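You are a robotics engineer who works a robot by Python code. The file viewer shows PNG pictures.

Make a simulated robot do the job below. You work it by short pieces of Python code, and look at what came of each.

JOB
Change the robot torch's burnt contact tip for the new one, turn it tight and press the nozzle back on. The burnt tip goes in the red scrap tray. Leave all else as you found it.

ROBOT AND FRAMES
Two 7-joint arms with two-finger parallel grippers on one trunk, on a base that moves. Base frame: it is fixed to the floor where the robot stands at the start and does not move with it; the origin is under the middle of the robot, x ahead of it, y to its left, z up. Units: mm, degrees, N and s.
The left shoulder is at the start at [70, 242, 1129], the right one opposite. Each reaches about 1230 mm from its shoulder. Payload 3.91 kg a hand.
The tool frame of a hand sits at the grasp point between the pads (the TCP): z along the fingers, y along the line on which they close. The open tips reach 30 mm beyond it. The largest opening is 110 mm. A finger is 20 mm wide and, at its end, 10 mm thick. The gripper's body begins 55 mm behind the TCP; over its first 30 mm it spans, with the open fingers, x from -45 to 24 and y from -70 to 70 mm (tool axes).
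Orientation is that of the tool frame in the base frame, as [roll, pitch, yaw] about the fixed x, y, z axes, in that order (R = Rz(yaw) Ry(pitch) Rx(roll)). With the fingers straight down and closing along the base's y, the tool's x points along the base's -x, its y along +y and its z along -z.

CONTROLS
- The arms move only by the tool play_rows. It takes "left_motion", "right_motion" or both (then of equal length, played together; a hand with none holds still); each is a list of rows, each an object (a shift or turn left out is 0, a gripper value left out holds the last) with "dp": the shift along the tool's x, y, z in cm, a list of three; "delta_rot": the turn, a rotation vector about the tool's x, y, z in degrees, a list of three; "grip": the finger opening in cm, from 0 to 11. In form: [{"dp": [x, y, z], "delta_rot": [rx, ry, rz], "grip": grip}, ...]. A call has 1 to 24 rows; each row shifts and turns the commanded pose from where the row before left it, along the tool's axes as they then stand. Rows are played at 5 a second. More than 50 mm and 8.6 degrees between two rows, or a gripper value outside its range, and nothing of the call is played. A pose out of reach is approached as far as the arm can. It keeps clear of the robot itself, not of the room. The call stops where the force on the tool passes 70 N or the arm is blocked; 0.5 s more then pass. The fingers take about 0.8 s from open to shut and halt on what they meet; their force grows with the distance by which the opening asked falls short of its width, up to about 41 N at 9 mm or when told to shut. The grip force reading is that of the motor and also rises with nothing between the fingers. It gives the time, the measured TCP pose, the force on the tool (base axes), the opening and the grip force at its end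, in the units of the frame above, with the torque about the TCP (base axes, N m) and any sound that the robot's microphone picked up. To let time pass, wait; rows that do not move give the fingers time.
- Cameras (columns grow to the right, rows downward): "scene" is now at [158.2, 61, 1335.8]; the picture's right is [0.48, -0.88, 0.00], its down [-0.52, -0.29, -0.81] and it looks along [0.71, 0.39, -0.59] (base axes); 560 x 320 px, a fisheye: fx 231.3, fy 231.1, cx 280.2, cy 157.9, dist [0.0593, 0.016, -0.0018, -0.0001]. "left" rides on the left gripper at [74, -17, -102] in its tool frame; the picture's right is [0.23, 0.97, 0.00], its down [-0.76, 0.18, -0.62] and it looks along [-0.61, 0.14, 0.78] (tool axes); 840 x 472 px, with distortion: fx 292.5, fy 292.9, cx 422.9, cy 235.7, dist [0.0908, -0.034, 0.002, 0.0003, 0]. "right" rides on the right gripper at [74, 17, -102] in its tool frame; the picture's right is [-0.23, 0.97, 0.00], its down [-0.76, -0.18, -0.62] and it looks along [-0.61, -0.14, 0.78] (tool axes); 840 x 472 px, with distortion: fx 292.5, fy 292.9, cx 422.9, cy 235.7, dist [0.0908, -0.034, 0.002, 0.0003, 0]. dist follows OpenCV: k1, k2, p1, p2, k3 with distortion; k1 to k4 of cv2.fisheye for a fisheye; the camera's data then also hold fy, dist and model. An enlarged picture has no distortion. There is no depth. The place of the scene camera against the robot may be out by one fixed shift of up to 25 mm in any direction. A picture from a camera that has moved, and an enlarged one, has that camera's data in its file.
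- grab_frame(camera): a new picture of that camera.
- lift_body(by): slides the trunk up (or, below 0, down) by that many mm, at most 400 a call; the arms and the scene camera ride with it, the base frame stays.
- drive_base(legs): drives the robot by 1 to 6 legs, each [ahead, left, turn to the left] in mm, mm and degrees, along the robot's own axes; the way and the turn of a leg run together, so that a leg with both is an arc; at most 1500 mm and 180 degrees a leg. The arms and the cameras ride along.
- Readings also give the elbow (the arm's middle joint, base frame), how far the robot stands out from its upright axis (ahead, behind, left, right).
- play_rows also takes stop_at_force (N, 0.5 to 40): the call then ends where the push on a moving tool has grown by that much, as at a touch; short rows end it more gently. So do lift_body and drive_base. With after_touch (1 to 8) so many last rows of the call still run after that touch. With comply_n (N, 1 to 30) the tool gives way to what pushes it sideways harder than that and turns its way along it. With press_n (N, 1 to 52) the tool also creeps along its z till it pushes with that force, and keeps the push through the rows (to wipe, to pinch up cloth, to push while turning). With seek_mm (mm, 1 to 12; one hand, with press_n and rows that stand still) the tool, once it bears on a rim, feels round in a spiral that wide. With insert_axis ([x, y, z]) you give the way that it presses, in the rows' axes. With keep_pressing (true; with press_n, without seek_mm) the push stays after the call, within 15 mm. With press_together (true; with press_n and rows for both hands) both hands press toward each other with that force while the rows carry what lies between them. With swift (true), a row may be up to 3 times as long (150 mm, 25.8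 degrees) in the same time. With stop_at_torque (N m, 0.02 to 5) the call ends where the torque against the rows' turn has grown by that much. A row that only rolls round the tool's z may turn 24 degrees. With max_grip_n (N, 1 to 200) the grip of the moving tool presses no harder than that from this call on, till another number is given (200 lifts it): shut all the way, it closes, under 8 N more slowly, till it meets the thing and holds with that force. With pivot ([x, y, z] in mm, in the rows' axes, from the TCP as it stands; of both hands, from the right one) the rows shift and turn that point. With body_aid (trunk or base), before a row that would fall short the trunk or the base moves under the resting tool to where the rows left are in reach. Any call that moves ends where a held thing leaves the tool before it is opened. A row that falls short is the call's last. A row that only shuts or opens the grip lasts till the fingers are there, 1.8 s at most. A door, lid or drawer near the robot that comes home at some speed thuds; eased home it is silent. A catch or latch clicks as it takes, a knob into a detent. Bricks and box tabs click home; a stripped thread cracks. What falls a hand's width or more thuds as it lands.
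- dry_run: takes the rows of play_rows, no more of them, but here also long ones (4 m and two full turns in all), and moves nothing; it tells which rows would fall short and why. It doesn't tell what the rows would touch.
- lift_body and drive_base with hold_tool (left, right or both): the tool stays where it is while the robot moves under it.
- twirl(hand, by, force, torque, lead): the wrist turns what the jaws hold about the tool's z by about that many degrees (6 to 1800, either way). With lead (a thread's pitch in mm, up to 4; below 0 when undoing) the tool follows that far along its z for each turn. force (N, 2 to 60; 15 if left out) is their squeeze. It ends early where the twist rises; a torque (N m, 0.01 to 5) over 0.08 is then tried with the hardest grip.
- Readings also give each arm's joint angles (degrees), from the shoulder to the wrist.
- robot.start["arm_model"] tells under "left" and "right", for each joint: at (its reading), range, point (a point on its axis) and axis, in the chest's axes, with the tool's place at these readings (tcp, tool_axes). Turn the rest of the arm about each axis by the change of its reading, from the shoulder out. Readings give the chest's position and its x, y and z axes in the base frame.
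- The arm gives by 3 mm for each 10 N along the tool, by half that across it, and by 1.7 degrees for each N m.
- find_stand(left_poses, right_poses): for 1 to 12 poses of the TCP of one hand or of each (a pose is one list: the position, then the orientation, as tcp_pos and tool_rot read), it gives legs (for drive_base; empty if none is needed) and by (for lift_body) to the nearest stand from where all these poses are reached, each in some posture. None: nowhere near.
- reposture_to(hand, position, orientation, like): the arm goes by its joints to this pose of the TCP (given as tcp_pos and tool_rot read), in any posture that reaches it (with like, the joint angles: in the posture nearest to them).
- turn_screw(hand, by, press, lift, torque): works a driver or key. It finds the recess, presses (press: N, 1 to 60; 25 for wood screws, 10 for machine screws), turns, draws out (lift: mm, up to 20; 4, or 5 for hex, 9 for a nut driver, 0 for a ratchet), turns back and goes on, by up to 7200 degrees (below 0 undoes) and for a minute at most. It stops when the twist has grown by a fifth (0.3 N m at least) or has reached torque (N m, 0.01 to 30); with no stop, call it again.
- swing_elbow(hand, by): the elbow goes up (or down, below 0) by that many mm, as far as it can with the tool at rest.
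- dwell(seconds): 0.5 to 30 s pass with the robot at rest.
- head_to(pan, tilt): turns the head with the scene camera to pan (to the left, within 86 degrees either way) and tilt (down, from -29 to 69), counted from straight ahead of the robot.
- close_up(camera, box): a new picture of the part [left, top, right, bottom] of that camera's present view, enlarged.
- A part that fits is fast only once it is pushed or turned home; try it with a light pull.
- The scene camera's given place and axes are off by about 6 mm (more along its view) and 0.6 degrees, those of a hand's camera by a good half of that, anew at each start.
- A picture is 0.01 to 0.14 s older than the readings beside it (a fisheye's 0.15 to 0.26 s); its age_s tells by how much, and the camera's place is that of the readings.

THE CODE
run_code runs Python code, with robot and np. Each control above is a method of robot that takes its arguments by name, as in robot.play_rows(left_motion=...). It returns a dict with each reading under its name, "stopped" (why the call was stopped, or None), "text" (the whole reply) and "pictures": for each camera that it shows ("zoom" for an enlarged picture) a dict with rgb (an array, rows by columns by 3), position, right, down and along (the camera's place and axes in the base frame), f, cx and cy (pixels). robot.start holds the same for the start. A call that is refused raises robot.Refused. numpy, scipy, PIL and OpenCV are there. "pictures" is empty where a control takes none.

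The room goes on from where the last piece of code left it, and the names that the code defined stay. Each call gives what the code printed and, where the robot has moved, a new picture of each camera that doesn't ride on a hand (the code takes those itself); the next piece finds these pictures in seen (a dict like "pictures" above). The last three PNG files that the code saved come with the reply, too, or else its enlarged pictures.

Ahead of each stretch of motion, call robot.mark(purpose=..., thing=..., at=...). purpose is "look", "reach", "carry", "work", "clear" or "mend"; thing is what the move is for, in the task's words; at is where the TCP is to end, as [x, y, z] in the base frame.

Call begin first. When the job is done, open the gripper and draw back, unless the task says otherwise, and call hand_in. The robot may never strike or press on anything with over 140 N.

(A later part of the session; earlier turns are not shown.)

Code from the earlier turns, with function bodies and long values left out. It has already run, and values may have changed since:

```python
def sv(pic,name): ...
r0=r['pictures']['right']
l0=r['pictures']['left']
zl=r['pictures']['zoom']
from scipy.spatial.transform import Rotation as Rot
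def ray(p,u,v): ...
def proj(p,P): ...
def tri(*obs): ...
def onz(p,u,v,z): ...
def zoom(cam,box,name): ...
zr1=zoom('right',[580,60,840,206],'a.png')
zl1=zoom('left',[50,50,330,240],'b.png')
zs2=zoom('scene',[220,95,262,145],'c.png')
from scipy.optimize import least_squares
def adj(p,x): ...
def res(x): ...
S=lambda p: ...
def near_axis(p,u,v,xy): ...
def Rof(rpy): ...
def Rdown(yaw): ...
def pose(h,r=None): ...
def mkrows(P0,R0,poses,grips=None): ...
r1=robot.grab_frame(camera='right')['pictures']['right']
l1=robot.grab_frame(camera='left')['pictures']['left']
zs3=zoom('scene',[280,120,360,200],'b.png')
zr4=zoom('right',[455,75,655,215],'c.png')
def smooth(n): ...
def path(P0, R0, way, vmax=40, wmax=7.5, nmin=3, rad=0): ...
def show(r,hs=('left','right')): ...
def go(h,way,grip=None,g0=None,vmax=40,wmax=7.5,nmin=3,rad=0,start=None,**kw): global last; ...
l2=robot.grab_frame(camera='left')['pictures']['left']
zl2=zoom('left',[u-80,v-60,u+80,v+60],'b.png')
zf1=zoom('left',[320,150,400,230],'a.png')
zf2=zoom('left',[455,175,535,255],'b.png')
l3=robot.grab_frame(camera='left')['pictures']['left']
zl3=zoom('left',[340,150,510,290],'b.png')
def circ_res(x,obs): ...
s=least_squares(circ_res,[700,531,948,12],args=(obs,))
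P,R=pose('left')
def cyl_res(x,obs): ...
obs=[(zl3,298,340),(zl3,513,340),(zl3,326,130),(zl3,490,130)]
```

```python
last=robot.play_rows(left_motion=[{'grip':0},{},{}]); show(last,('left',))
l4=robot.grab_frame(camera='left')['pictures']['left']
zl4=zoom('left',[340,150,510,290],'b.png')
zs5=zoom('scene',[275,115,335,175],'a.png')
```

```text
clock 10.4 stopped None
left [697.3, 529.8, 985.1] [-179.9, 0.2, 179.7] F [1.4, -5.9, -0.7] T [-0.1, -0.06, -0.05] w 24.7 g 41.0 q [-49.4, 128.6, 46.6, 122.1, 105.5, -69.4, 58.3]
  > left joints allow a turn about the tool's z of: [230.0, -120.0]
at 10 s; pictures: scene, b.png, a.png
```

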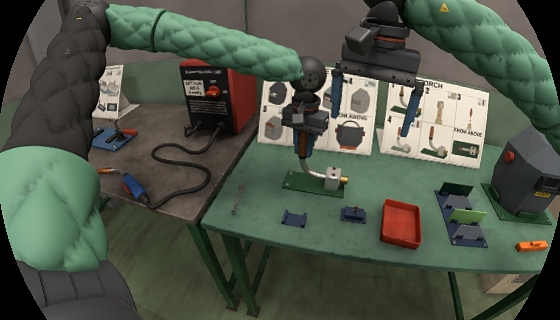

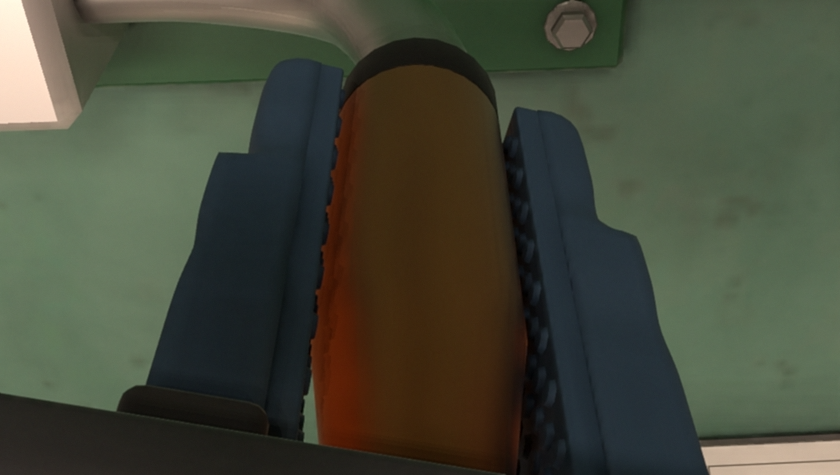

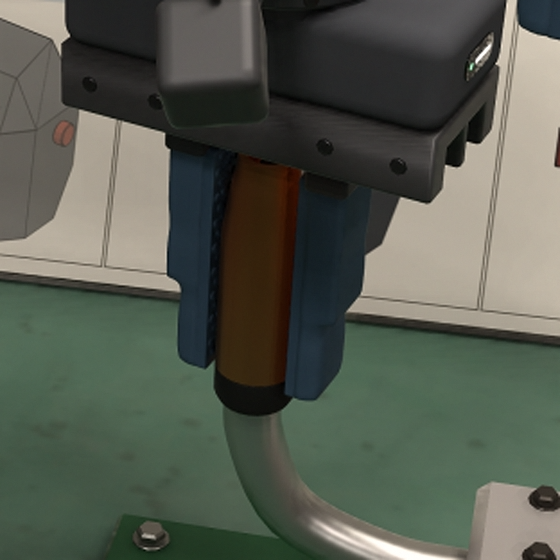

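```python
seatL=pose('left')
robot.mark(purpose='work',thing='nozzle',at=[698,529.5,1010])
rows=[{'dp':[0,-0.08,-0.1]}]+[{'dp':[0,0,-0.3]}]*8
last=robot.play_rows(left_motion=rows); show(last,('left',))
zl5=zoom('left',[340,120,510,290],'b.png')
zs5=zoom('scene',[275,115,335,175],'a.png')
```

```text
clock 12.4 stopped None
left [697.5, 530.1, 985.4] [-179.5, 0.0, 179.8] F [2.4, -10.7, -57.1] T [-0.31, -0.19, 0.07] w 24.8 g 40.9 q [-48.7, 128.4, 46.3, 122.6, 106.0, -69.4, 58.5]
  > left joints allow a turn about the tool's z of: [230.0, -120.0]
at 12 s; pictures: scene, b.png, a.png
```

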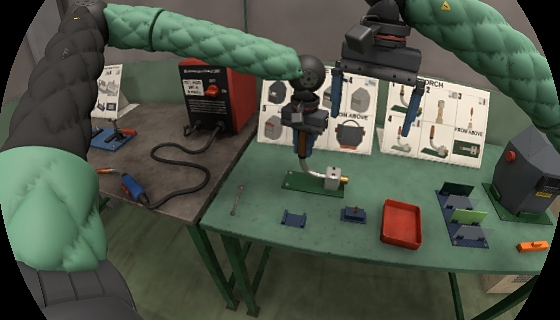

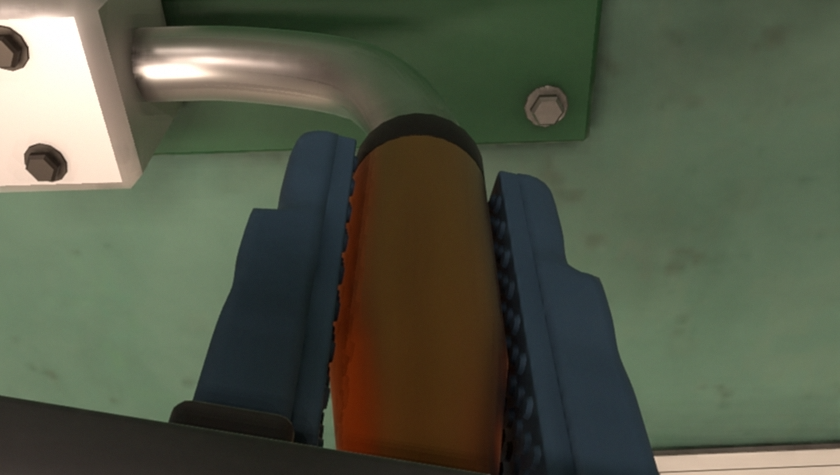

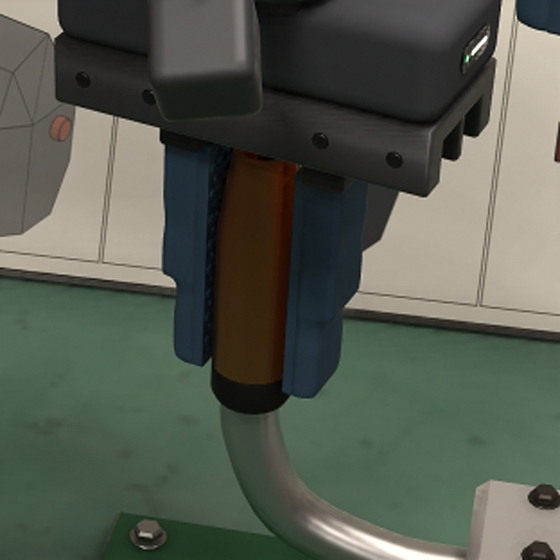

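```python
robot.mark(purpose='work',thing='nozzle',at=[698,529.5,1000])
rows=[{'dp':[0,-0.04,0.5]},{'dp':[0,-0.03,0.5],'delta_rot':[0,0,-2]}]+[{'delta_rot':[0,0,-4]}]*6
last=robot.play_rows(left_motion=rows); show(last,('left',))
zl5=zoom('left',[340,120,510,290],'b.png')
zs5=zoom('scene',[275,115,335,175],'a.png')
```

```text
clock 14.5 stopped None
left [699.3, 530.6, 998.6] [179.8, -0.2, -154.4] F [-6.6, 0.4, 0.0] T [0.0, 0.17, -0.02] w 24.3 g 40.8 q [-46.6, 129.9, 44.7, 121.5, 108.3, -69.3, 82.9]
  > left joints allow a turn about the tool's z of: [250.0, -100.0]
  > heard: pop
at 14 s; pictures: scene, b.png, a.png
```

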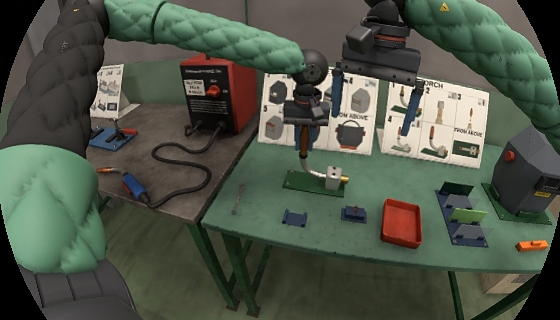

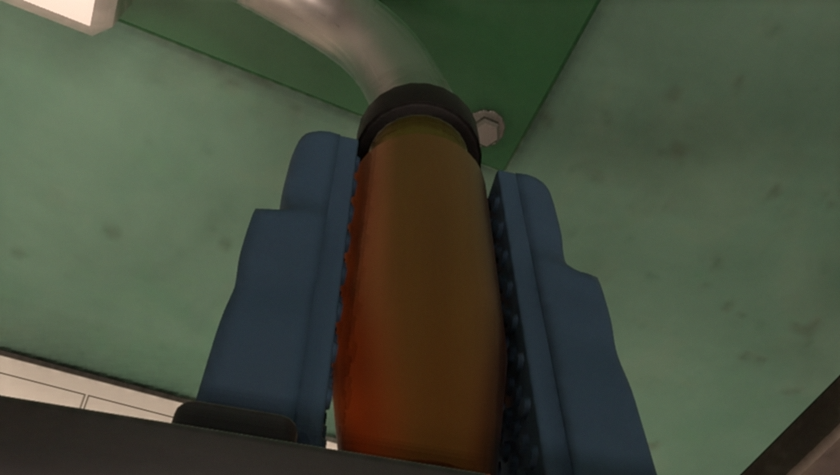

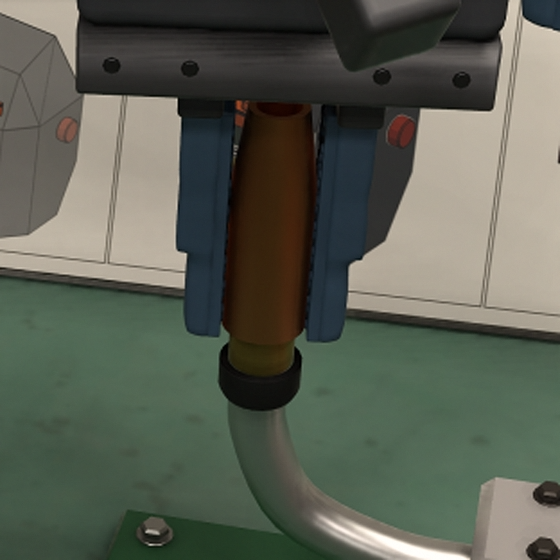

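```python
popL=pose('left')
robot.mark(purpose='carry',thing='nozzle',at=[698,530.5,1088])
P,R=pose('left')
go('left',[(P+[-1,0,4],R),(P+[-1,0,90],R)],vmax=16)
upL=pose('left')
l6=robot.grab_frame(camera='left')['pictures']['left']
zl6=zoom('left',[340,70,510,290],'b.png')
zs6=zoom('scene',[275,105,335,175],'a.png')
```

```text
clock 16.4 stopped None
left [698.8, 531.8, 1090.0] [-180.0, 0.2, -154.3] F [-0.3, -0.9, 0.0] T [-0.01, 0.04, -0.03] w 24.3 g 40.6 q [-40.4, 129.4, 47.7, 119.6, 114.9, -75.9, 80.3]
  > left joints allow a turn about the tool's z of: [250.0, -100.0]
at 16 s; pictures: scene, b.png, a.png
```

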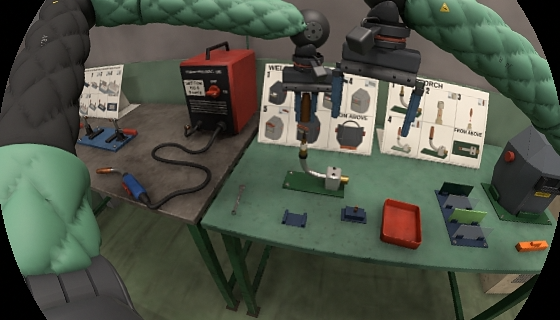

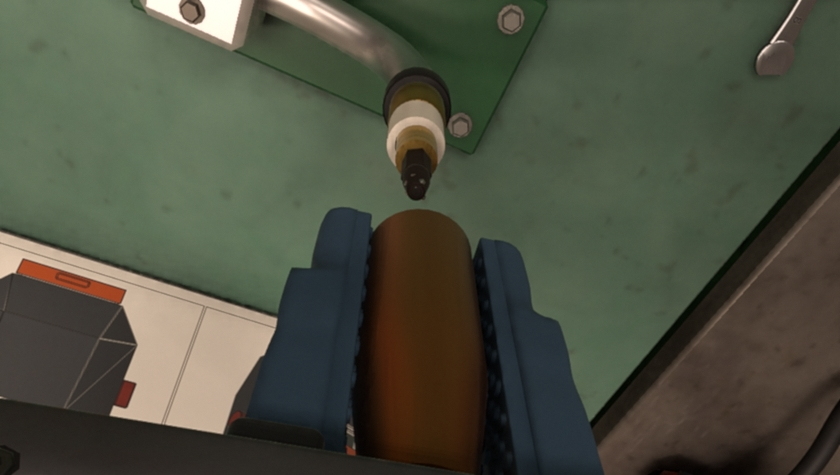

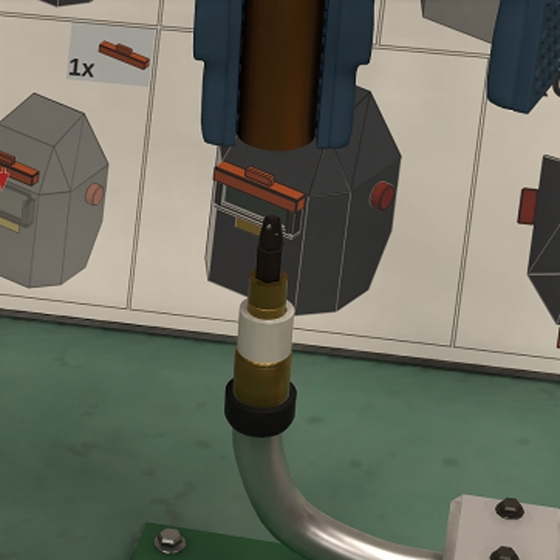

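```python
u,v=proj(l6,[698.5,530.5,1005]); zl7=zoom('left',[u-35,v-20,u+35,v+20],'a.png')
zs7=zoom('scene',[290,128,320,162],'b.png')
u,v=proj(r1,[644,352,875]); zr7=zoom('right',[u-35,v-20,u+35,v+20],'c.png')
print(zl7['f'],zs7['f'],zr7['f'])
ax=np.array([698.5,530.5])
for n,uv in dict(top=(272,219),hextop=(270,249),holdertop=(268,278),sleevetop=(266,311),ringtop=(261,397)).items():
    print(n,near_axis(S(zs6),*uv,ax))
```

```text
3530.1 2089.0 3538.7
top (array([ 697.6,  532.5, 1020.3]), 2.2, np.float64(586.5765576855298))
hextop (array([ 697.6,  532.6, 1009.2]), 2.3, np.float64(592.1873539498084))
holdertop (array([697.5, 532.7, 998.1]), 2.4, np.float64(597.8890430364365))
sleevetop (array([697.5, 532.7, 985.2]), 2.4, np.float64(604.7193631883061))
ringtop (array([697.5, 532.7, 950. ]), 2.4, np.float64(624.3472054834059))
at 16 s; pictures: a.png, b.png, c.png
```

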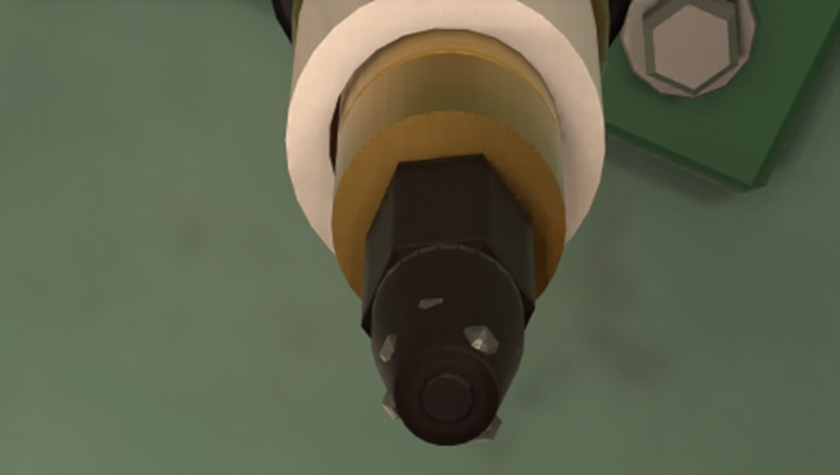

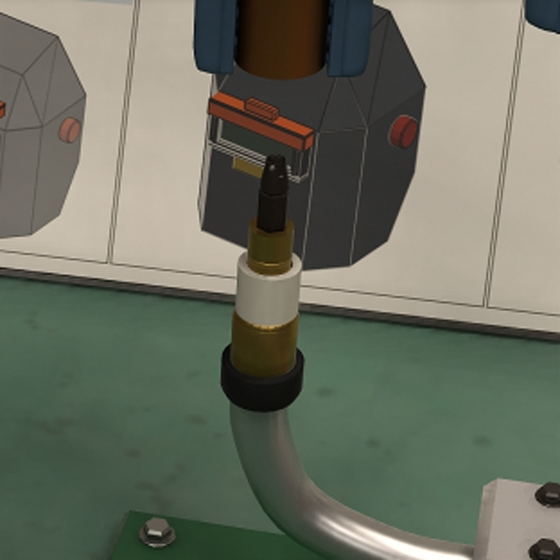

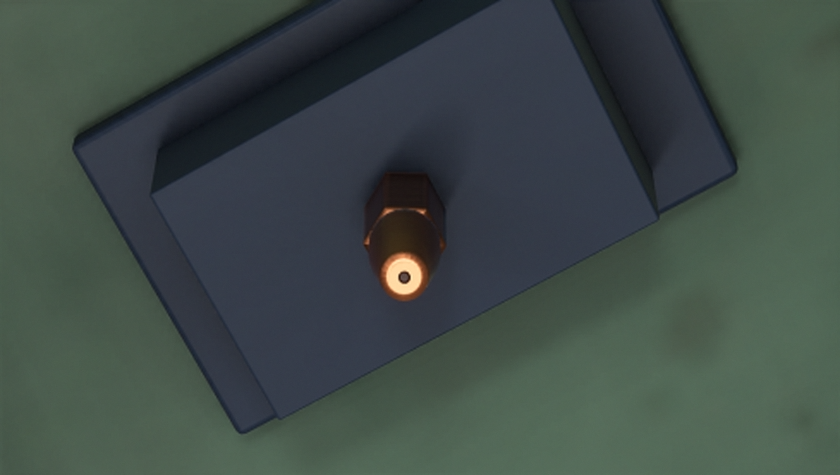

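```python
def hexfit(p,uvs,z):
    Q=np.array([onz(p,u,v,z)[:2] for u,v in uvs])
    def f(x): return np.concatenate([Q[i]-(x[:2]+x[2]*np.array([np.cos(np.radians(x[3]+sg*60*i)),np.sin(np.radians(x[3]+sg*60*i))])) for i in range(len(Q))])
    best=None
    for sg in(1,-1):
        for a in range(0,360,60):
            s=least_squares(f,[*Q.mean(0),4.6,a])
            if s.x[2]>0 and(best is None or s.cost<best.cost): best=s
    x=best.x; print('centre',x[:2].round(2),'AF',round(x[2]*np.sqrt(3),2),'corner dir mod60',round(x[3]%60,1),'res',np.abs(best.fun).max().round(2)); return x
hexfit(zl7,[(366,237),(399,162),(484,154),(532,217)],998)
hexfit(zr7,[(365,206),(386,174),(427,174),(446,203)],866)
print(onz(zr7,404,277,888), tri((zr7,404,277),(zr1,181,208),(zl1,159,224)))
obs=[(zl7,332,228),(zl7,567,228),(zl7,450,111),(zl7,365,145),(zl7,535,147)]
s=least_squares(lambda x:circ_res([x[0],x[1],998,x[2]],obs),[698,530,6]); print('holder top',s.x,s.fun.round(2))
print('tip top', [onz(zl7,446,398,z).round(1) for z in (1018,1020,1022)])
print('block corners',[onz(zr7,u,v,866).round(1) for u,v in[(152,192),(280,419),(659,217)]])
```

```text
centre [699.29 533.19] AF 8.09 corner dir mod60 15.6 res 0.1
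centre [643.94 350.25] AF 7.79 corner dir mod60 17.9 res 0.3
[644.23762485 349.95232161 888.        ] (array([644.2, 351.1, 888.1]), [1.1, 0.8, 0.7])
holder top [699.27380523 533.17525884   6.59709124] [-0.01  0.01 -0.01  0.02 -0.01]
tip top [array([ 700.3,  533.8, 1018. ]), array([ 699.5,  533.2, 1020. ]), array([ 698.8,  532.6, 1022. ])]
block corners [array([635.8, 322.3, 866. ]), array([664.9, 329.9, 866. ]), array([651.7, 378.3, 866. ])]
at 16 s; pictures: none, as the robot has not moved
```

```python
def two(wayL,wayR,gripR=None,gripL=None,n=None,vmax=40,radL=0,radR=0,dry=False,**kw):
    global last
    PL,RL=pose('left');PR,RR=pose('right')
    a=path(PL,RL,wayL,vmax,rad=radL);b=path(PR,RR,wayR,vmax,rad=radR)
    n=n or max(len(a),len(b))
    a=path(PL,RL,wayL,vmax,nmin=n,rad=radL);b=path(PR,RR,wayR,vmax,nmin=n,rad=radR)
    def gr(h,g):
        if g is None: return None
        w0=last[h+'_width']/10
        return [min(11,max(0,w0+(g-w0)*min(1,(i+1)/(0.7*n)))) for i in range(n)]
    L=mkrows(PL,RL,a,gr('left',gripL));Rr=mkrows(PR,RR,b,gr('right',gripR))
    if dry: print(robot.dry_run(left_motion=L,right_motion=Rr)['text']); return
    last=robot.play_rows(left_motion=L,right_motion=Rr,**kw); show(last); return last
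wl=[([651,769,1065],Rdown(-10))]
wr=[([699,531.5,1072],Rdown(15))]
two(wl,wr,gripR=2.2,dry=True)
```

```text
every row is in reach
at 16 s; pictures: scene
```

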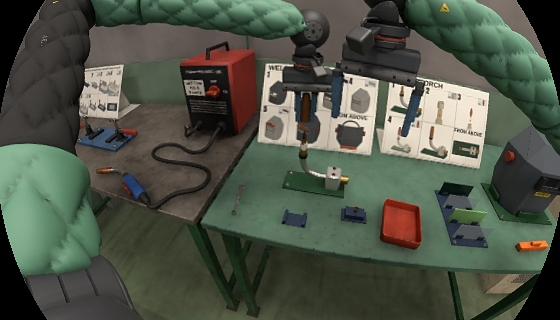

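```python
robot.mark(purpose='reach',thing='burnt contact tip',at=[699,531.5,1030])
two(wl,wr,gripR=2.2)
r2=robot.grab_frame(camera='right')['pictures']['right']
zr8=zoom('right',[360,130,490,215],'a.png')
l8=robot.grab_frame(camera='left')['pictures']['left']; sv(l8,'b.png')
u,v=proj(l8,[699,531.5,1020]); print(u,v); zl8=zoom('left',[max(0,u-70),v-45,u+70,v+45],'c.png')
```

```text
clock 19.3 stopped None
left [650.2, 768.1, 1064.1] [179.8, -0.3, 170.2] F [0.8, -0.8, -0.4] T [-0.01, 0.02, 0.01] w 24.3 g 40.6 q [-32.7, 102.3, 42.3, 118.7, 102.8, -92.8, 26.7]
right [696.4, 530.8, 1073.5] [-179.6, -0.2, -165.1] F [-0.1, -0.4, 0.2] T [0.02, -0.02, 0.02] w 22.3 g 0.1 q [98.0, 2.9, -83.4, 92.8, -82.0, 96.6, -104.1]
  > left joints allow a turn about the tool's z of: [190.0, -140.0]
  > right joints allow a turn about the tool's z of: [310.0, -60.0]
19.67306199977685 230.51700281500845
at 19 s; pictures: scene, a.png, b.png, c.png
```

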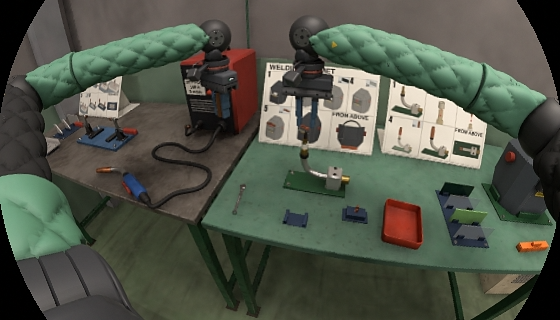

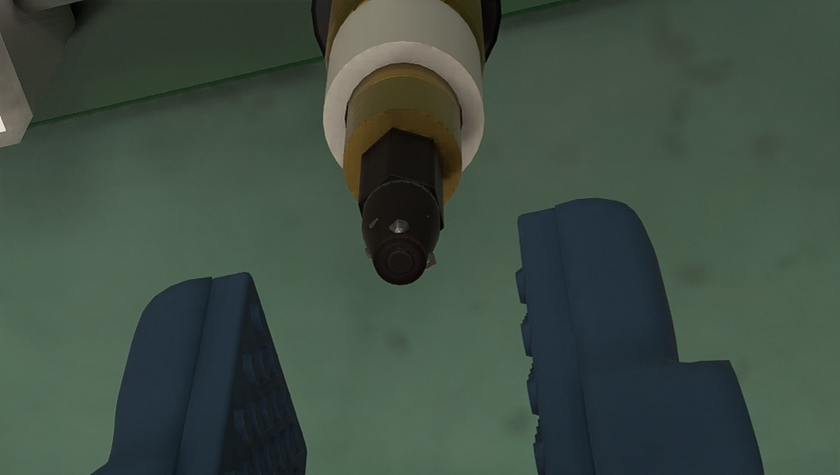

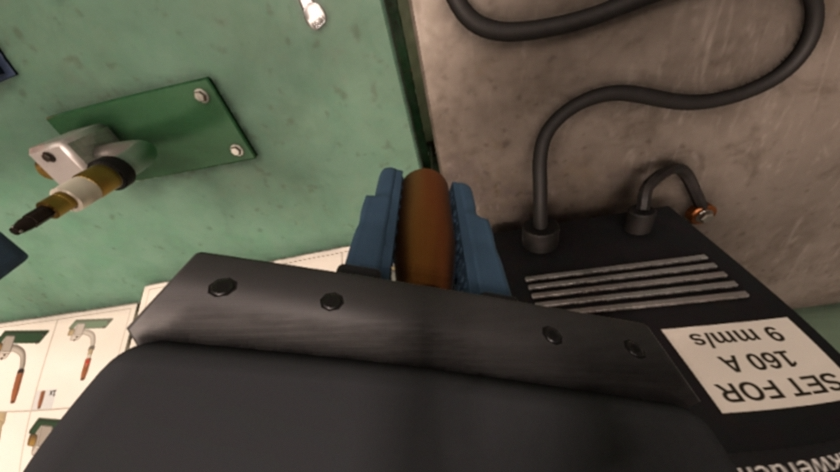

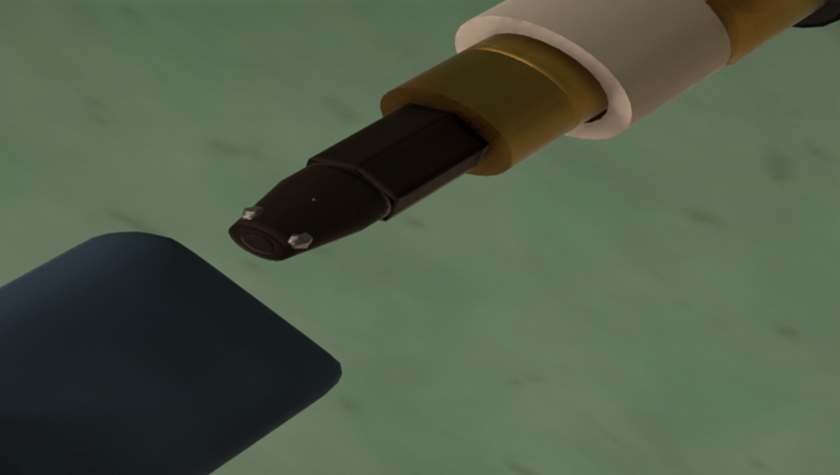

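```python
def intool(p,P,R):
    q=dict(p); q['position']=R.T@(p['position']-P)
    for k in('right','down','along'): q[k]=R.T@p[k]
    return q
P,R=pose('right')
t8=intool(zr8,P,R); print({k:np.round(t8[k],3) for k in('position','right','down','along')})
def nominal(p,h='right'):
    q=dict(p); T=TOOLCAM[h]
    for k in T: q[k]=T[k]
    return q
TOOLCAM={'right':{k:t8[k] for k in('position','right','down','along')}}
PL,RL=pose('left'); tl=intool(l8,PL,RL); TOOLCAM['left']={k:tl[k] for k in('position','right','down','along')}
# does a zoom keep the camera axes?
print(np.abs(zr8['along']-r2['along']).max())
fo=[(zr8,250,272,1,-1,22.3),(zr8,518,215,1,1,22.3),(zr8,307,455,-1,-1,22.3),(zr4,369,246,1,1,109.8),(zr4,368,371,-1,1,109.8),(r1,309.5,196,1,-1,109.8),(r1,327,226,-1,-1,109.8)]
def fres(x):
    out=[]
    for p,u,v,sx,sy,w in fo:
        q=adj(nominal(p),x[:6]); o,d=ray(q,u,v); X=np.array([sx*x[6],sy*(w/2+x[7]),30])
        out+=list(np.cross(X-o,d)/(0.5 if p is r1 else 0.2))
    return np.array(out+list(x[:3]/2)+list(x[3:6]/0.25)+[(x[6]-9)/2,(x[7]-0.5)/1])
s=least_squares(fres,[0,0,0,0,0,0,9,0.5]); print(s.x.round(2), s.fun.round(1)); RX=s.x[:6]
TR=lambda p:adj(nominal(p),RX)
for f_ in (nominal,TR):
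    q=f_(zr8)
    obs=[(q,343,166),(q,462,166),(q,402,109),(q,360,126),(q,445,124)]
    s=least_squares(lambda x:circ_res([x[0],x[1],x[2],6.55],obs),[0,0,75]); print('holder top',s.x.round(2),s.fun.round(2), (P+R@s.x).round(1))
    for z in (73,75.5,78): print(z, onz(q,399,260,z-22).round(2), least_squares(lambda x:circ_res([x[0],x[1],z,x[2]],obs),[0,0,6.5]).x.round(2))
print(tri((zr8,399,260),(zl8,256,241)), tri((zr8,399,260),(zl8,256,241),(zl7,446,398)))
```

```text
{'position': array([  74.819,   16.94 , -100.56 ]), 'right': array([-0.228,  0.974,  0.   ]), 'down': array([-0.762, -0.178, -0.623]), 'along': array([-0.607, -0.142,  0.782])}
0.0
[-1.8  -0.22  0.5  -0.16 -0.05 -0.14  9.71  0.75] [-0.7  0.1 -0.3 -0.6  0.1 -0.3  0.1 -0.8 -0.1  0.4 -0.3  0.3  0.3  0.6
  0.   1.3  0.6  0.9  0.5  0.4  0.6 -0.9 -0.1  0.2 -0.6 -0.2 -0.6  0.4
  0.2]
holder top [ 0.31 -1.15 70.61] [ 0.03 -0.05 -0.05 -0.03  0.09] [ 696.3  529.1 1002.9]
73 [-0.88 -1.78 51.  ] [-0.73 -1.4   6.64]
75.5 [-2.13 -2.08 53.5 ] [-1.82 -1.67  6.74]
78 [-3.38 -2.39 56.  ] [-2.91 -1.93  6.83]
holder top [-1.67 -0.7  71.1 ] [ 0.03 -0.05 -0.05 -0.02  0.09] [ 698.1  530.  1002.4]
73 [-2.61 -1.32 51.  ] [-2.5  -0.89  6.62]
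75.5 [-3.86 -1.61 53.5 ] [-3.59 -1.15  6.72]
78 [-5.11 -1.91 56.  ] [-4.68 -1.4   6.81]
(array([ 698.6,  529. , 1021.2]), [0.3, 0.3]) (array([ 697.9,  530.7, 1022.8]), [1.8, 0.4, 1.7])
at 19 s; pictures: none, as the robot has not moved
```

```python
def tcp_from_cam(p,h):
    T=TOOLCAM[h]; A=np.array([p['right'],p['down'],p['along']]).T; B=np.array([T['right'],T['down'],T['along']]).T
    R=A@np.linalg.inv(B); R=Rot.from_matrix(R).as_matrix()
    c=np.array([74,17 if h=='right' else -17,-102.])
    return p['position']-R@c,R
for n,p,rd in [('l0',l0,[493.3,730.5,1143.5]),('l1',l1,[542.7,993.7,1142.2]),('l2',l2,[698.9,532.2,1081.5]),('l3',l3,[698.7,530.4,983.9]),('l4',l4,[697.3,529.8,985.1]),('l5',zl5,[699.3,530.6,998.6]),('l6',l6,[698.8,531.8,1090]),('l8',l8,[650.2,768.1,1064.1])]:
    Pc,Rc=tcp_from_cam(p,'left'); print(n,Pc.round(1),(Pc-rd).round(1),Rot.from_matrix(Rc).as_euler('xyz',degrees=True).round(2))
for n,p,rd in [('r0',r0,[534,101.3,1174.9]),('r1',r1,[584.3,365.6,1174.3]),('r2',r2,[696.4,530.8,1073.5])]:
    Pc,Rc=tcp_from_cam(p,'right'); print(n,Pc.round(1),(Pc-rd).round(1),Rot.from_matrix(Rc).as_euler('xyz',degrees=True).round(2))
print(robot.grab_frame(camera='right')['pictures']['right']['position'])
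```

```text
l0 [ 493.7  730.6 1141.7] [ 0.4  0.1 -1.8] [-1.7997e+02 -1.6000e-01  1.7991e+02]
l1 [ 543.6  993.5 1140.8] [ 0.9 -0.2 -1.4] [-1.7986e+02 -1.7000e-01  1.7999e+02]
l2 [ 700.7  531.5 1080.5] [ 1.8 -0.7 -1. ] [-1.7981e+02 -1.5000e-01 -1.7991e+02]
l3 [698.7 530.6 983.9] [0.  0.2 0. ] [1.7990e+02 1.5000e-01 1.7948e+02]
l4 [699.6 530.7 982.8] [ 2.3  0.9 -2.3] [-1.7994e+02  1.5000e-01  1.7962e+02]
l5 [698.5 530.6 997.8] [-0.8 -0.  -0.8] [ 179.81   -0.26 -154.34]
l6 [ 698.8  532.3 1088.3] [-0.   0.5 -1.7] [ 1.7999e+02  4.0000e-02 -1.5420e+02]
l8 [ 649.8  767.2 1063.7] [-0.4 -0.9 -0.4] [179.8  -0.3 170.2]
r0 [ 533.6  102.  1175.1] [-0.4  0.7  0.2] [-179.93   -0.   -179.94]
r1 [ 585.1  365.5 1174. ] [ 0.8 -0.1 -0.3] [-1.7987e+02 -5.0000e-02 -1.7998e+02]
r2 [ 695.6  530.5 1072.1] [-0.8 -0.3 -1.4] [-179.6   -0.2 -165.1]
[ 619.9  528.7 1174.2]
at 19 s; pictures: none, as the robot has not moved
```

```python
TOOLCAM['right']['position']=np.array([74,17,-102.]); RX=RX.copy(); RX[:3]=np.array([73.02,16.72,-100.06])-[74,17,-102]
TOOLCAM['left']['position']=np.array([74,-17,-102.])
zs8=zoom('scene',[288,112,328,152],'a.png')
q=TR(zr8)
for z in (69,71,73): hexfit(q,[(362,154),(392,127),(434,139)],z)
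```

```text
centre [-0.76 -0.56] AF 7.94 corner dir mod60 0.4 res 0.08
centre [-1.64 -0.76] AF 8.04 corner dir mod60 0.4 res 0.08
centre [-2.51 -0.97] AF 8.13 corner dir mod60 0.4 res 0.09
at 19 s; pictures: a.png
```

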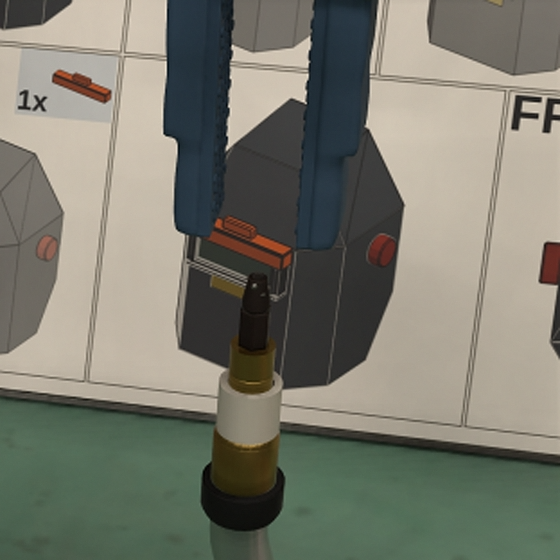

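```python
P,R=pose('right')
axr=(P+R@np.array([-1.5,-0.7,70]))[:2]
a=near_axis(S(zs8),253,242,(P+R@np.array([9.7,0,30]))[:2]); b=near_axis(S(zs8),252,350,axr+(R@np.array([4.6,0,0]))[:2]); c=near_axis(S(zs8),258,277,axr)
print(a,b,c,a[0][2]-b[0][2])
# left view: outer lower corner of +y finger (tool x=-9.7,y=+21) and holder top centre
print(near_axis(zl8,343,372,(P+R@np.array([-9.7,12,30]))[:2]), near_axis(zl8,343,372,(P+R@np.array([-9.7,21,30]))[:2]), near_axis(zl8,446,131,axr), near_axis(zl8,256,241,axr))
```

```text
(array([ 686.4,  529.5, 1037.6]), 1.5, np.float64(566.8347703248343)) (array([ 692.7,  530.5, 1000. ]), 1.9, np.float64(591.0657652513224)) (array([ 697. ,  532. , 1020.9]), 2.2, np.float64(584.3925541365005)) 37.59999999999991
(array([ 705.6,  546.4, 1034.7]), 3.4, np.float64(284.86321993564803)) (array([ 701.1,  553.8, 1039.2]), 0.9, np.float64(275.13064692887036)) (array([698.4, 530.2, 999.7]), 0.5, np.float64(311.43265691198764)) (array([ 698.3,  530.2, 1022. ]), 0.4, np.float64(300.14053533608904))
at 19 s; pictures: none, as the robot has not moved
```

```python
P,R=pose('right')
T=P+R@np.array([-1.2,-0.65,67.5])+[0,0,30]
robot.mark(purpose='reach',thing='burnt contact tip',at=T.round(1).tolist())
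go('right',[(T,Rdown(14.7))],grip=1.6,vmax=12)
zr9=zoom('right',[370,150,480,220],'a.png')
zs9=zoom('scene',[288,118,328,158],'b.png')
zl9=zoom('left',[0,185,90,275],'c.png')
```

```text
clock 21.0 stopped None
right [697.7, 530.2, 1034.2] [179.9, -0.1, -165.1] F [0.0, -0.6, 0.2] T [0.0, 0.0, 0.02] w 15.4 g 0.0 q [95.7, 3.3, -85.1, 93.8, -84.3, 94.4, -103.9]
  > right joints allow a turn about the tool's z of: [280.0, -60.0]
at 21 s; pictures: scene, a.png, b.png, c.png
```

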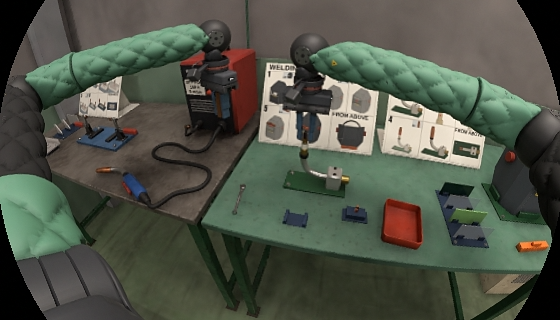

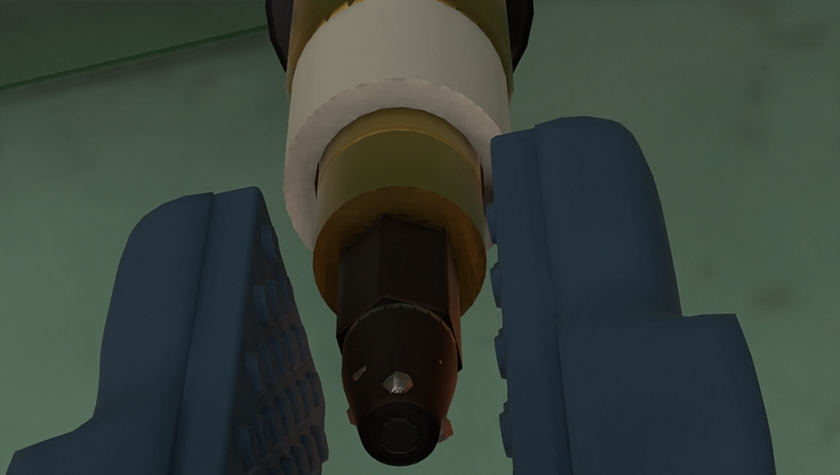

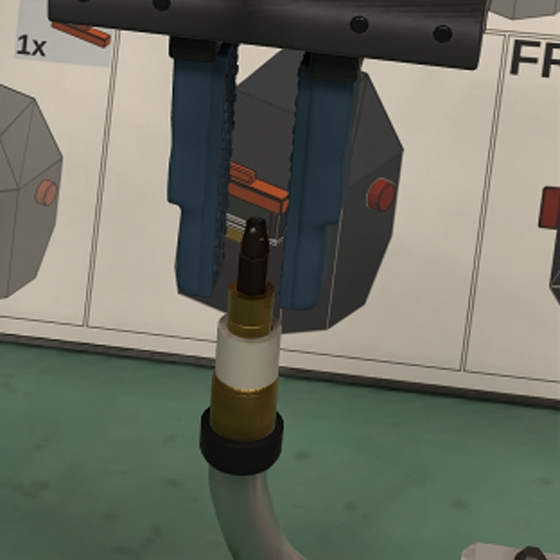

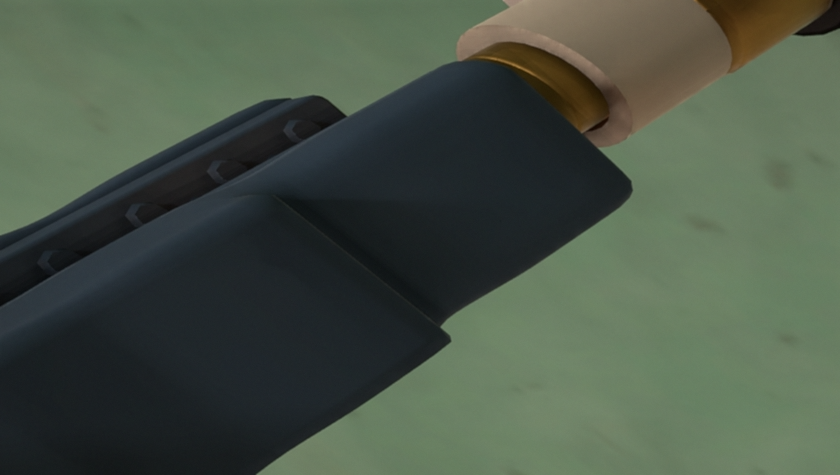

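```python
P,R=pose('right')
q=TR(zr9)
obs=[(q,313,262),(q,486,262),(q,398,186),(q,340,207),(q,460,206)]
for z in (30,31,32,33,34):
    print(z,least_squares(lambda x:circ_res([x[0],x[1],z,x[2]],obs),[0,0,6.5]).x.round(2), onz(q,398,435,z-22).round(2)); hexfit(q,[(341,254),(387,213),(446,229)],z)
print('corners',onz(q,260,187,30),onz(q,492,136,30))
axr=(P+R@np.array([0,0,30]))[:2]
a=near_axis(S(zs9),246,303,(P+R@np.array([9.7,0,30]))[:2]); b=near_axis(S(zs9),250,296,axr+(R@np.array([4.6,0,0]))[:2]); print(a,b)
print(near_axis(zl9,633,190,(P+R@np.array([-9.7,17.7,30]))[:2]), near_axis(zl8,446,131,axr))
print(near_axis(zl9,318,96,(P+R@np.array([9.7,-8.5,30]))[:2]))
```

```text
30 [1.26 0.03 6.39] [ 1.08 -0.14  8.  ]
centre [0.9  0.09] AF 7.99 corner dir mod60 58.5 res 0.1
31 [ 0.71 -0.1   6.44] [ 0.41 -0.3   9.  ]
centre [ 0.34 -0.04] AF 8.05 corner dir mod60 58.5 res 0.1
32 [ 0.16 -0.23  6.49] [-0.25 -0.46 10.  ]
centre [-0.21 -0.16] AF 8.12 corner dir mod60 58.5 res 0.1
33 [-0.39 -0.36  6.54] [-0.92 -0.61 11.  ]
centre [-0.76 -0.29] AF 8.18 corner dir mod60 58.5 res 0.1
34 [-0.95 -0.48  6.59] [-1.59 -0.77 12.  ]
centre [-1.32 -0.42] AF 8.24 corner dir mod60 58.5 res 0.1
corners [ 9.65316609 -8.33611107 30.        ] [ 9.77875912  8.69939842 30.        ]
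(array([ 687.3,  529.9, 1000.3]), 2.3, np.float64(586.5366657154041)) (array([692.3, 531. , 999.5]), 2.1, np.float64(591.2277979460384))
(array([ 703.6,  550.5, 1001.2]), 1.3, np.float64(298.34818590683534)) (array([ 698.2,  530.5, 1000. ]), 0.7, np.float64(311.0006907812652))
(array([ 692.2,  520.4, 1000.2]), 2.0, np.float64(316.57220555917576))
at 21 s; pictures: none, as the robot has not moved
```

```python
robot.mark(purpose='work',thing='burnt contact tip',at=[698,530.2,1034])
last=robot.play_rows(right_motion=[{'dp':[0.04,0,0],'grip':0},{}]); show(last,('right',))
gripOld=pose('right')
zr10=zoom('right',[370,150,480,220],'a.png')
last=robot.play_rows(right_motion=[{'delta_rot':[0,0,-4]}]*5); show(last,('right',))
zr11=zoom('right',[370,150,480,220],'b.png')
```

```text
clock 21.8 stopped None
right [697.8, 530.0, 1034.5] [180.0, 0.0, -165.1] F [2.9, -1.7, 0.5] T [-0.03, -0.06, 0.03] w 7.6 g 41.5 q [95.8, 3.3, -85.1, 93.8, -84.3, 94.5, -103.9]
  > right joints allow a turn about the tool's z of: [280.0, -60.0]
clock 23.3 stopped None
right [697.7, 530.3, 1034.6] [179.9, 0.2, -145.3] F [0.4, -1.5, -2.8] T [-0.08, -0.07, 0.1] w 7.2 g 41.0 q [95.3, 3.3, -84.6, 93.9, -85.0, 94.9, -123.6]
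  > right joints allow a turn about the tool's z of: [300.0, -40.0]
at 23 s; pictures: scene, a.png, b.png
```

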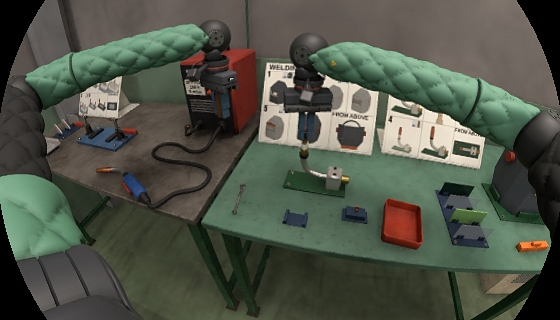

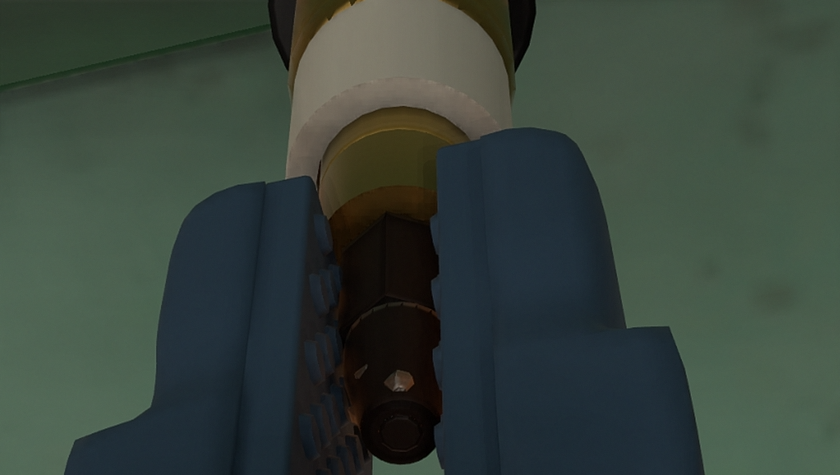

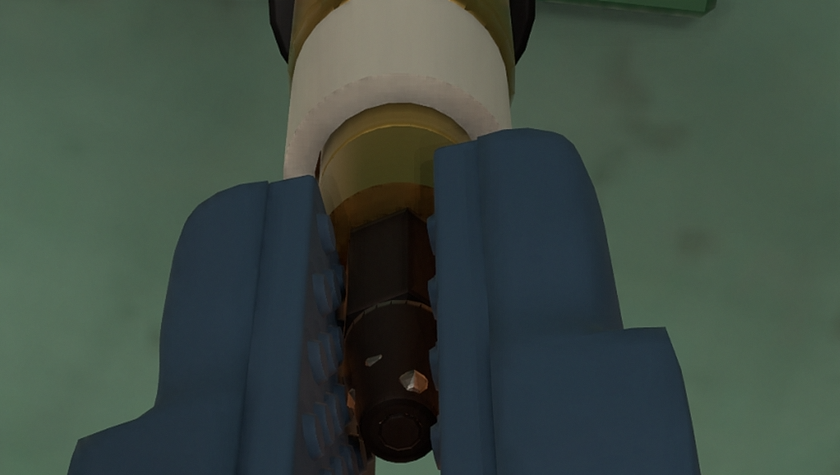

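```python
last=robot.dwell(seconds=0.5); show(last,('right',))
print(last['text'])
zr12=zoom('right',[395,165,455,222],'a.png')
zs12=zoom('scene',[288,118,328,158],'b.png')
zl12=zoom('left',[0,185,90,275],'c.png')
```

```text
clock 23.8 stopped None
right [697.7, 530.3, 1034.6] [180.0, 0.2, -145.1] F [1.8, -0.3, -3.8] T [-0.04, -0.03, 0.02] w 7.2 g 40.6 q [95.3, 3.3, -84.6, 93.9, -85.0, 94.9, -123.7]
clock: 23.8
left_tcp_pos: [649.9, 768.4, 1063.7]
left_tool_rot: [179.8, -0.3, 170.2]
left_contact_force: [0.8, -0.3, 0.0]
left_mean force: [-0.15, 0.14, -0.92]
left_torque: [-0.01, 0.01, -0.01]
left_width: 24.3
left_gripper_force: 41.0
left_joint angles: [-32.6, 102.2, 42.2, 118.8, 102.7, -92.9, 26.7]
left_elbow: [216.7, 1026.4, 1231.0]
right_tcp_pos: [697.7, 530.3, 1034.6]
right_tool_rot: [180.0, 0.2, -145.1]
right_contact_force: [1.8, -0.3, -3.8]
right_mean force: [1.41, -1.4, -2.47]
right_torque: [-0.04, -0.03, 0.02]
right_width: 7.2
right_gripper_force: 40.6
right_joint angles: [95.3, 3.3, -84.6, 93.9, -85.0, 94.9, -123.7]
right_elbow: [658.1, 26.7, 1182.5]
trunk travel left (down, up): [-574.0, 366.0]
robot x, y, heading: [50.3, 263.5, 0.2]
stands out: [717.0, 270.0, 863.0, 317.0]
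chest position: [60.1, 268.4, 1127.6]
chest axes: [[1.0, 0.0008, -0.0091], [-0.0008, 1.0, -0.0053], [0.0091, 0.0053, 0.9999]]
head pan, tilt: [28.9, 35.6]
at 24 s; pictures: scene, a.png, b.png, c.png
```

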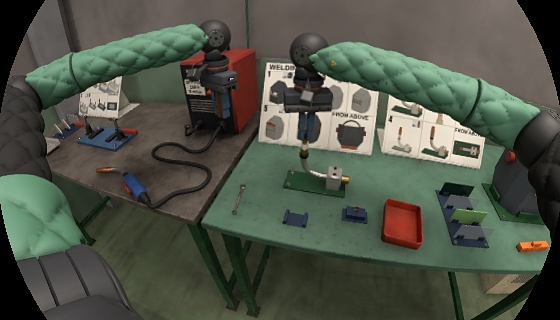

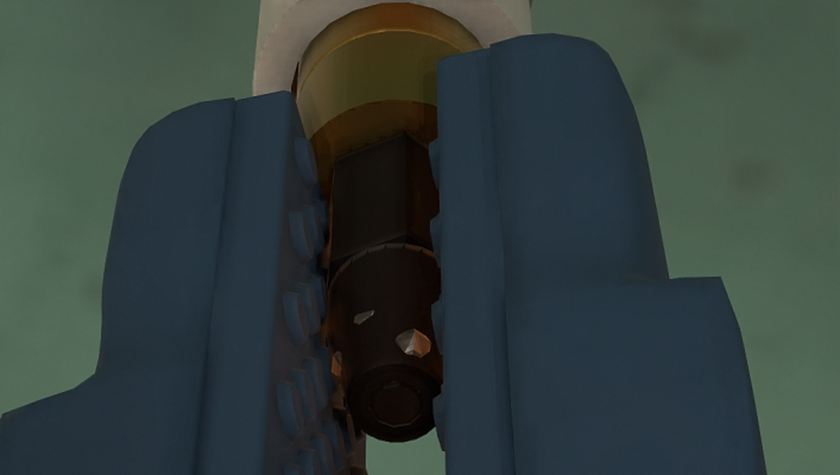

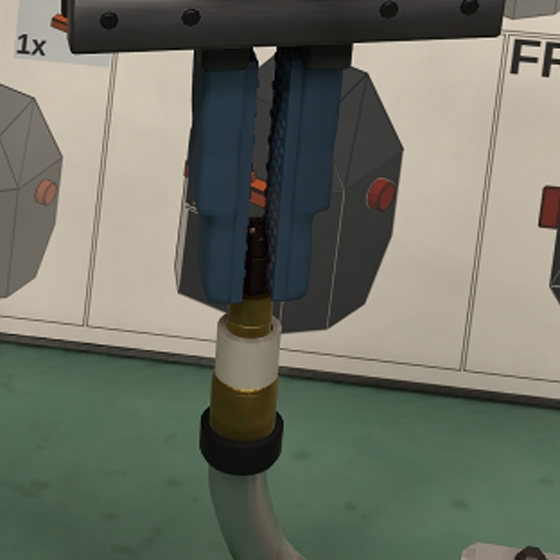

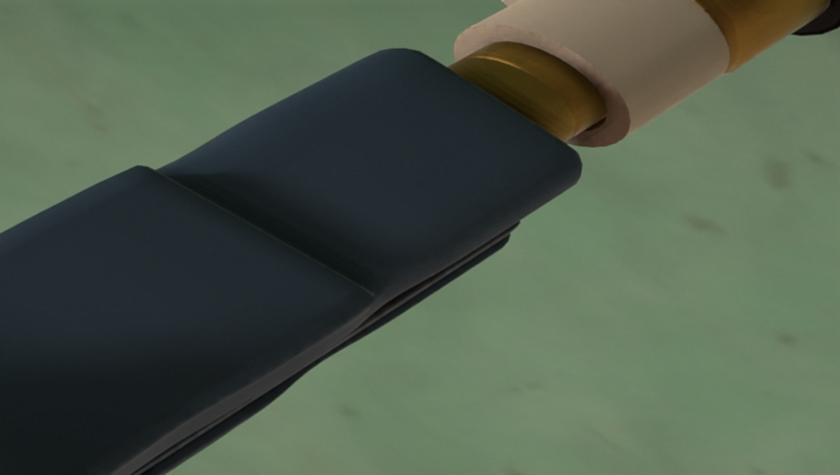

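```python
q=TR(zr12)
print('corner',onz(q,406,133,31),onz(q,333,157,31), 'top',onz(q,396,403,9))
hexfit(q,[(333,157),(406,133)],31)
print('spanner',onz(zl,334,73,849),onz(zl,447,408,849))
robot.mark(purpose='work',thing='burnt contact tip',at=[698,530.2,1035])
last=robot.twirl(hand='right',by=-150,force=60,lead=-1.0); show(last,('right',))
zr13=zoom('right',[370,150,480,220],'a.png')
zs13=zoom('scene',[288,118,328,158],'b.png')
zl13=zoom('left',[0,185,90,275],'c.png')
```

```text
corner [ 4.96332852  1.54349707 31.        ] [ 4.39245932 -3.08728137 31.        ] top [ 0.75563037 -0.05925798  9.        ]
centre [ 0.67 -0.28] AF 8.08 corner dir mod60 23.0 res 0.0
spanner [501.19523733 631.41248184 849.        ] [594.28157138 674.60332916 849.        ]
clock 55.1 stopped None
right [697.4, 530.1, 1034.1] [179.8, -0.3, -176.7] F [0.6, 0.3, 0.0] T [-0.01, 0.0, -0.02] w 14.4 g 0.1 q [95.2, 3.3, -84.5, 93.7, -84.6, 95.1, -92.3]
  > fingers rolled: -150.0
  > strokes: 4
at 55 s; pictures: scene, a.png, b.png, c.png
```

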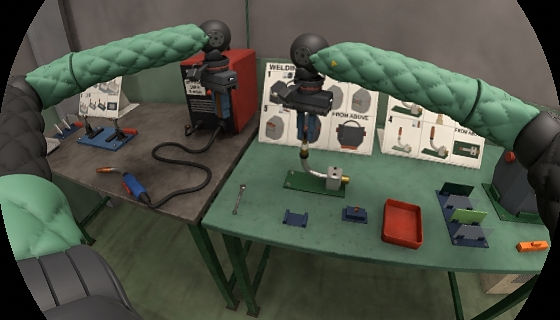

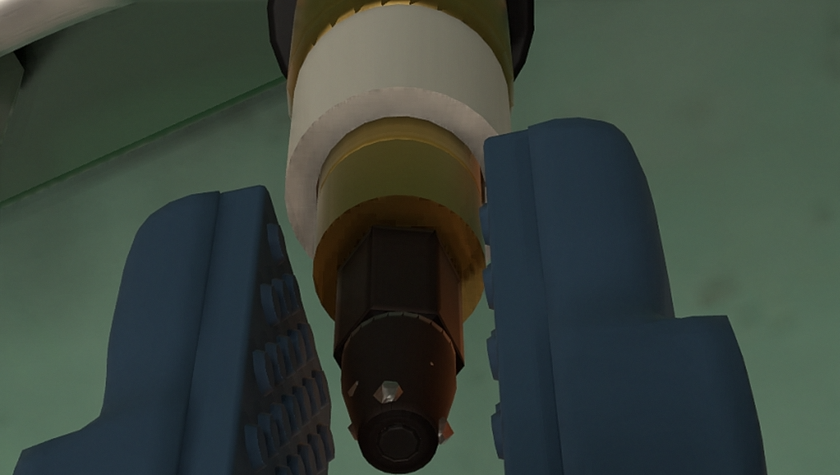

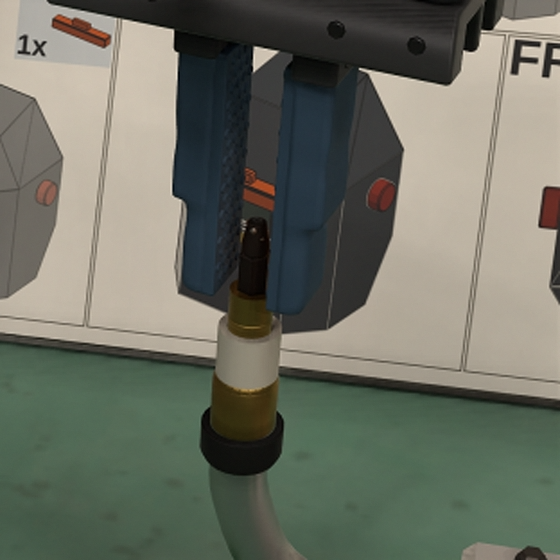

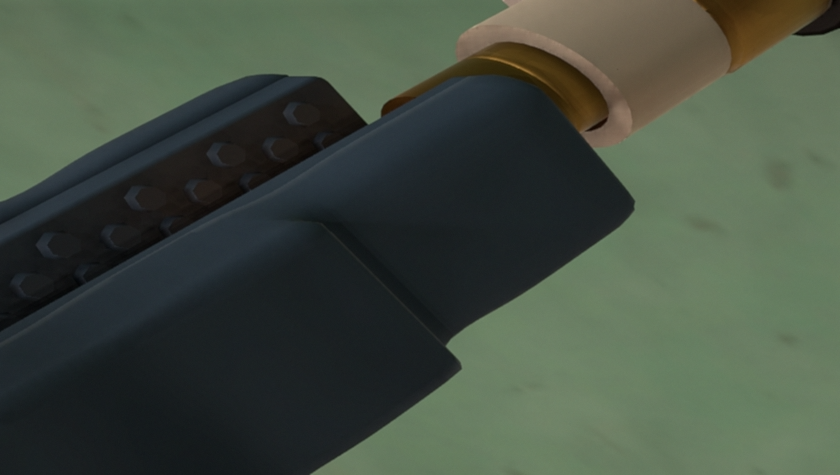

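```python
za=zoom('scene',[218,178,262,222],'a.png')
zb=zoom('left',[270,0,360,50],'b.png')
zc=zoom('scene',[10,60,150,200],'c.png')
```

```text
at 55 s; pictures: a.png, b.png, c.png
```

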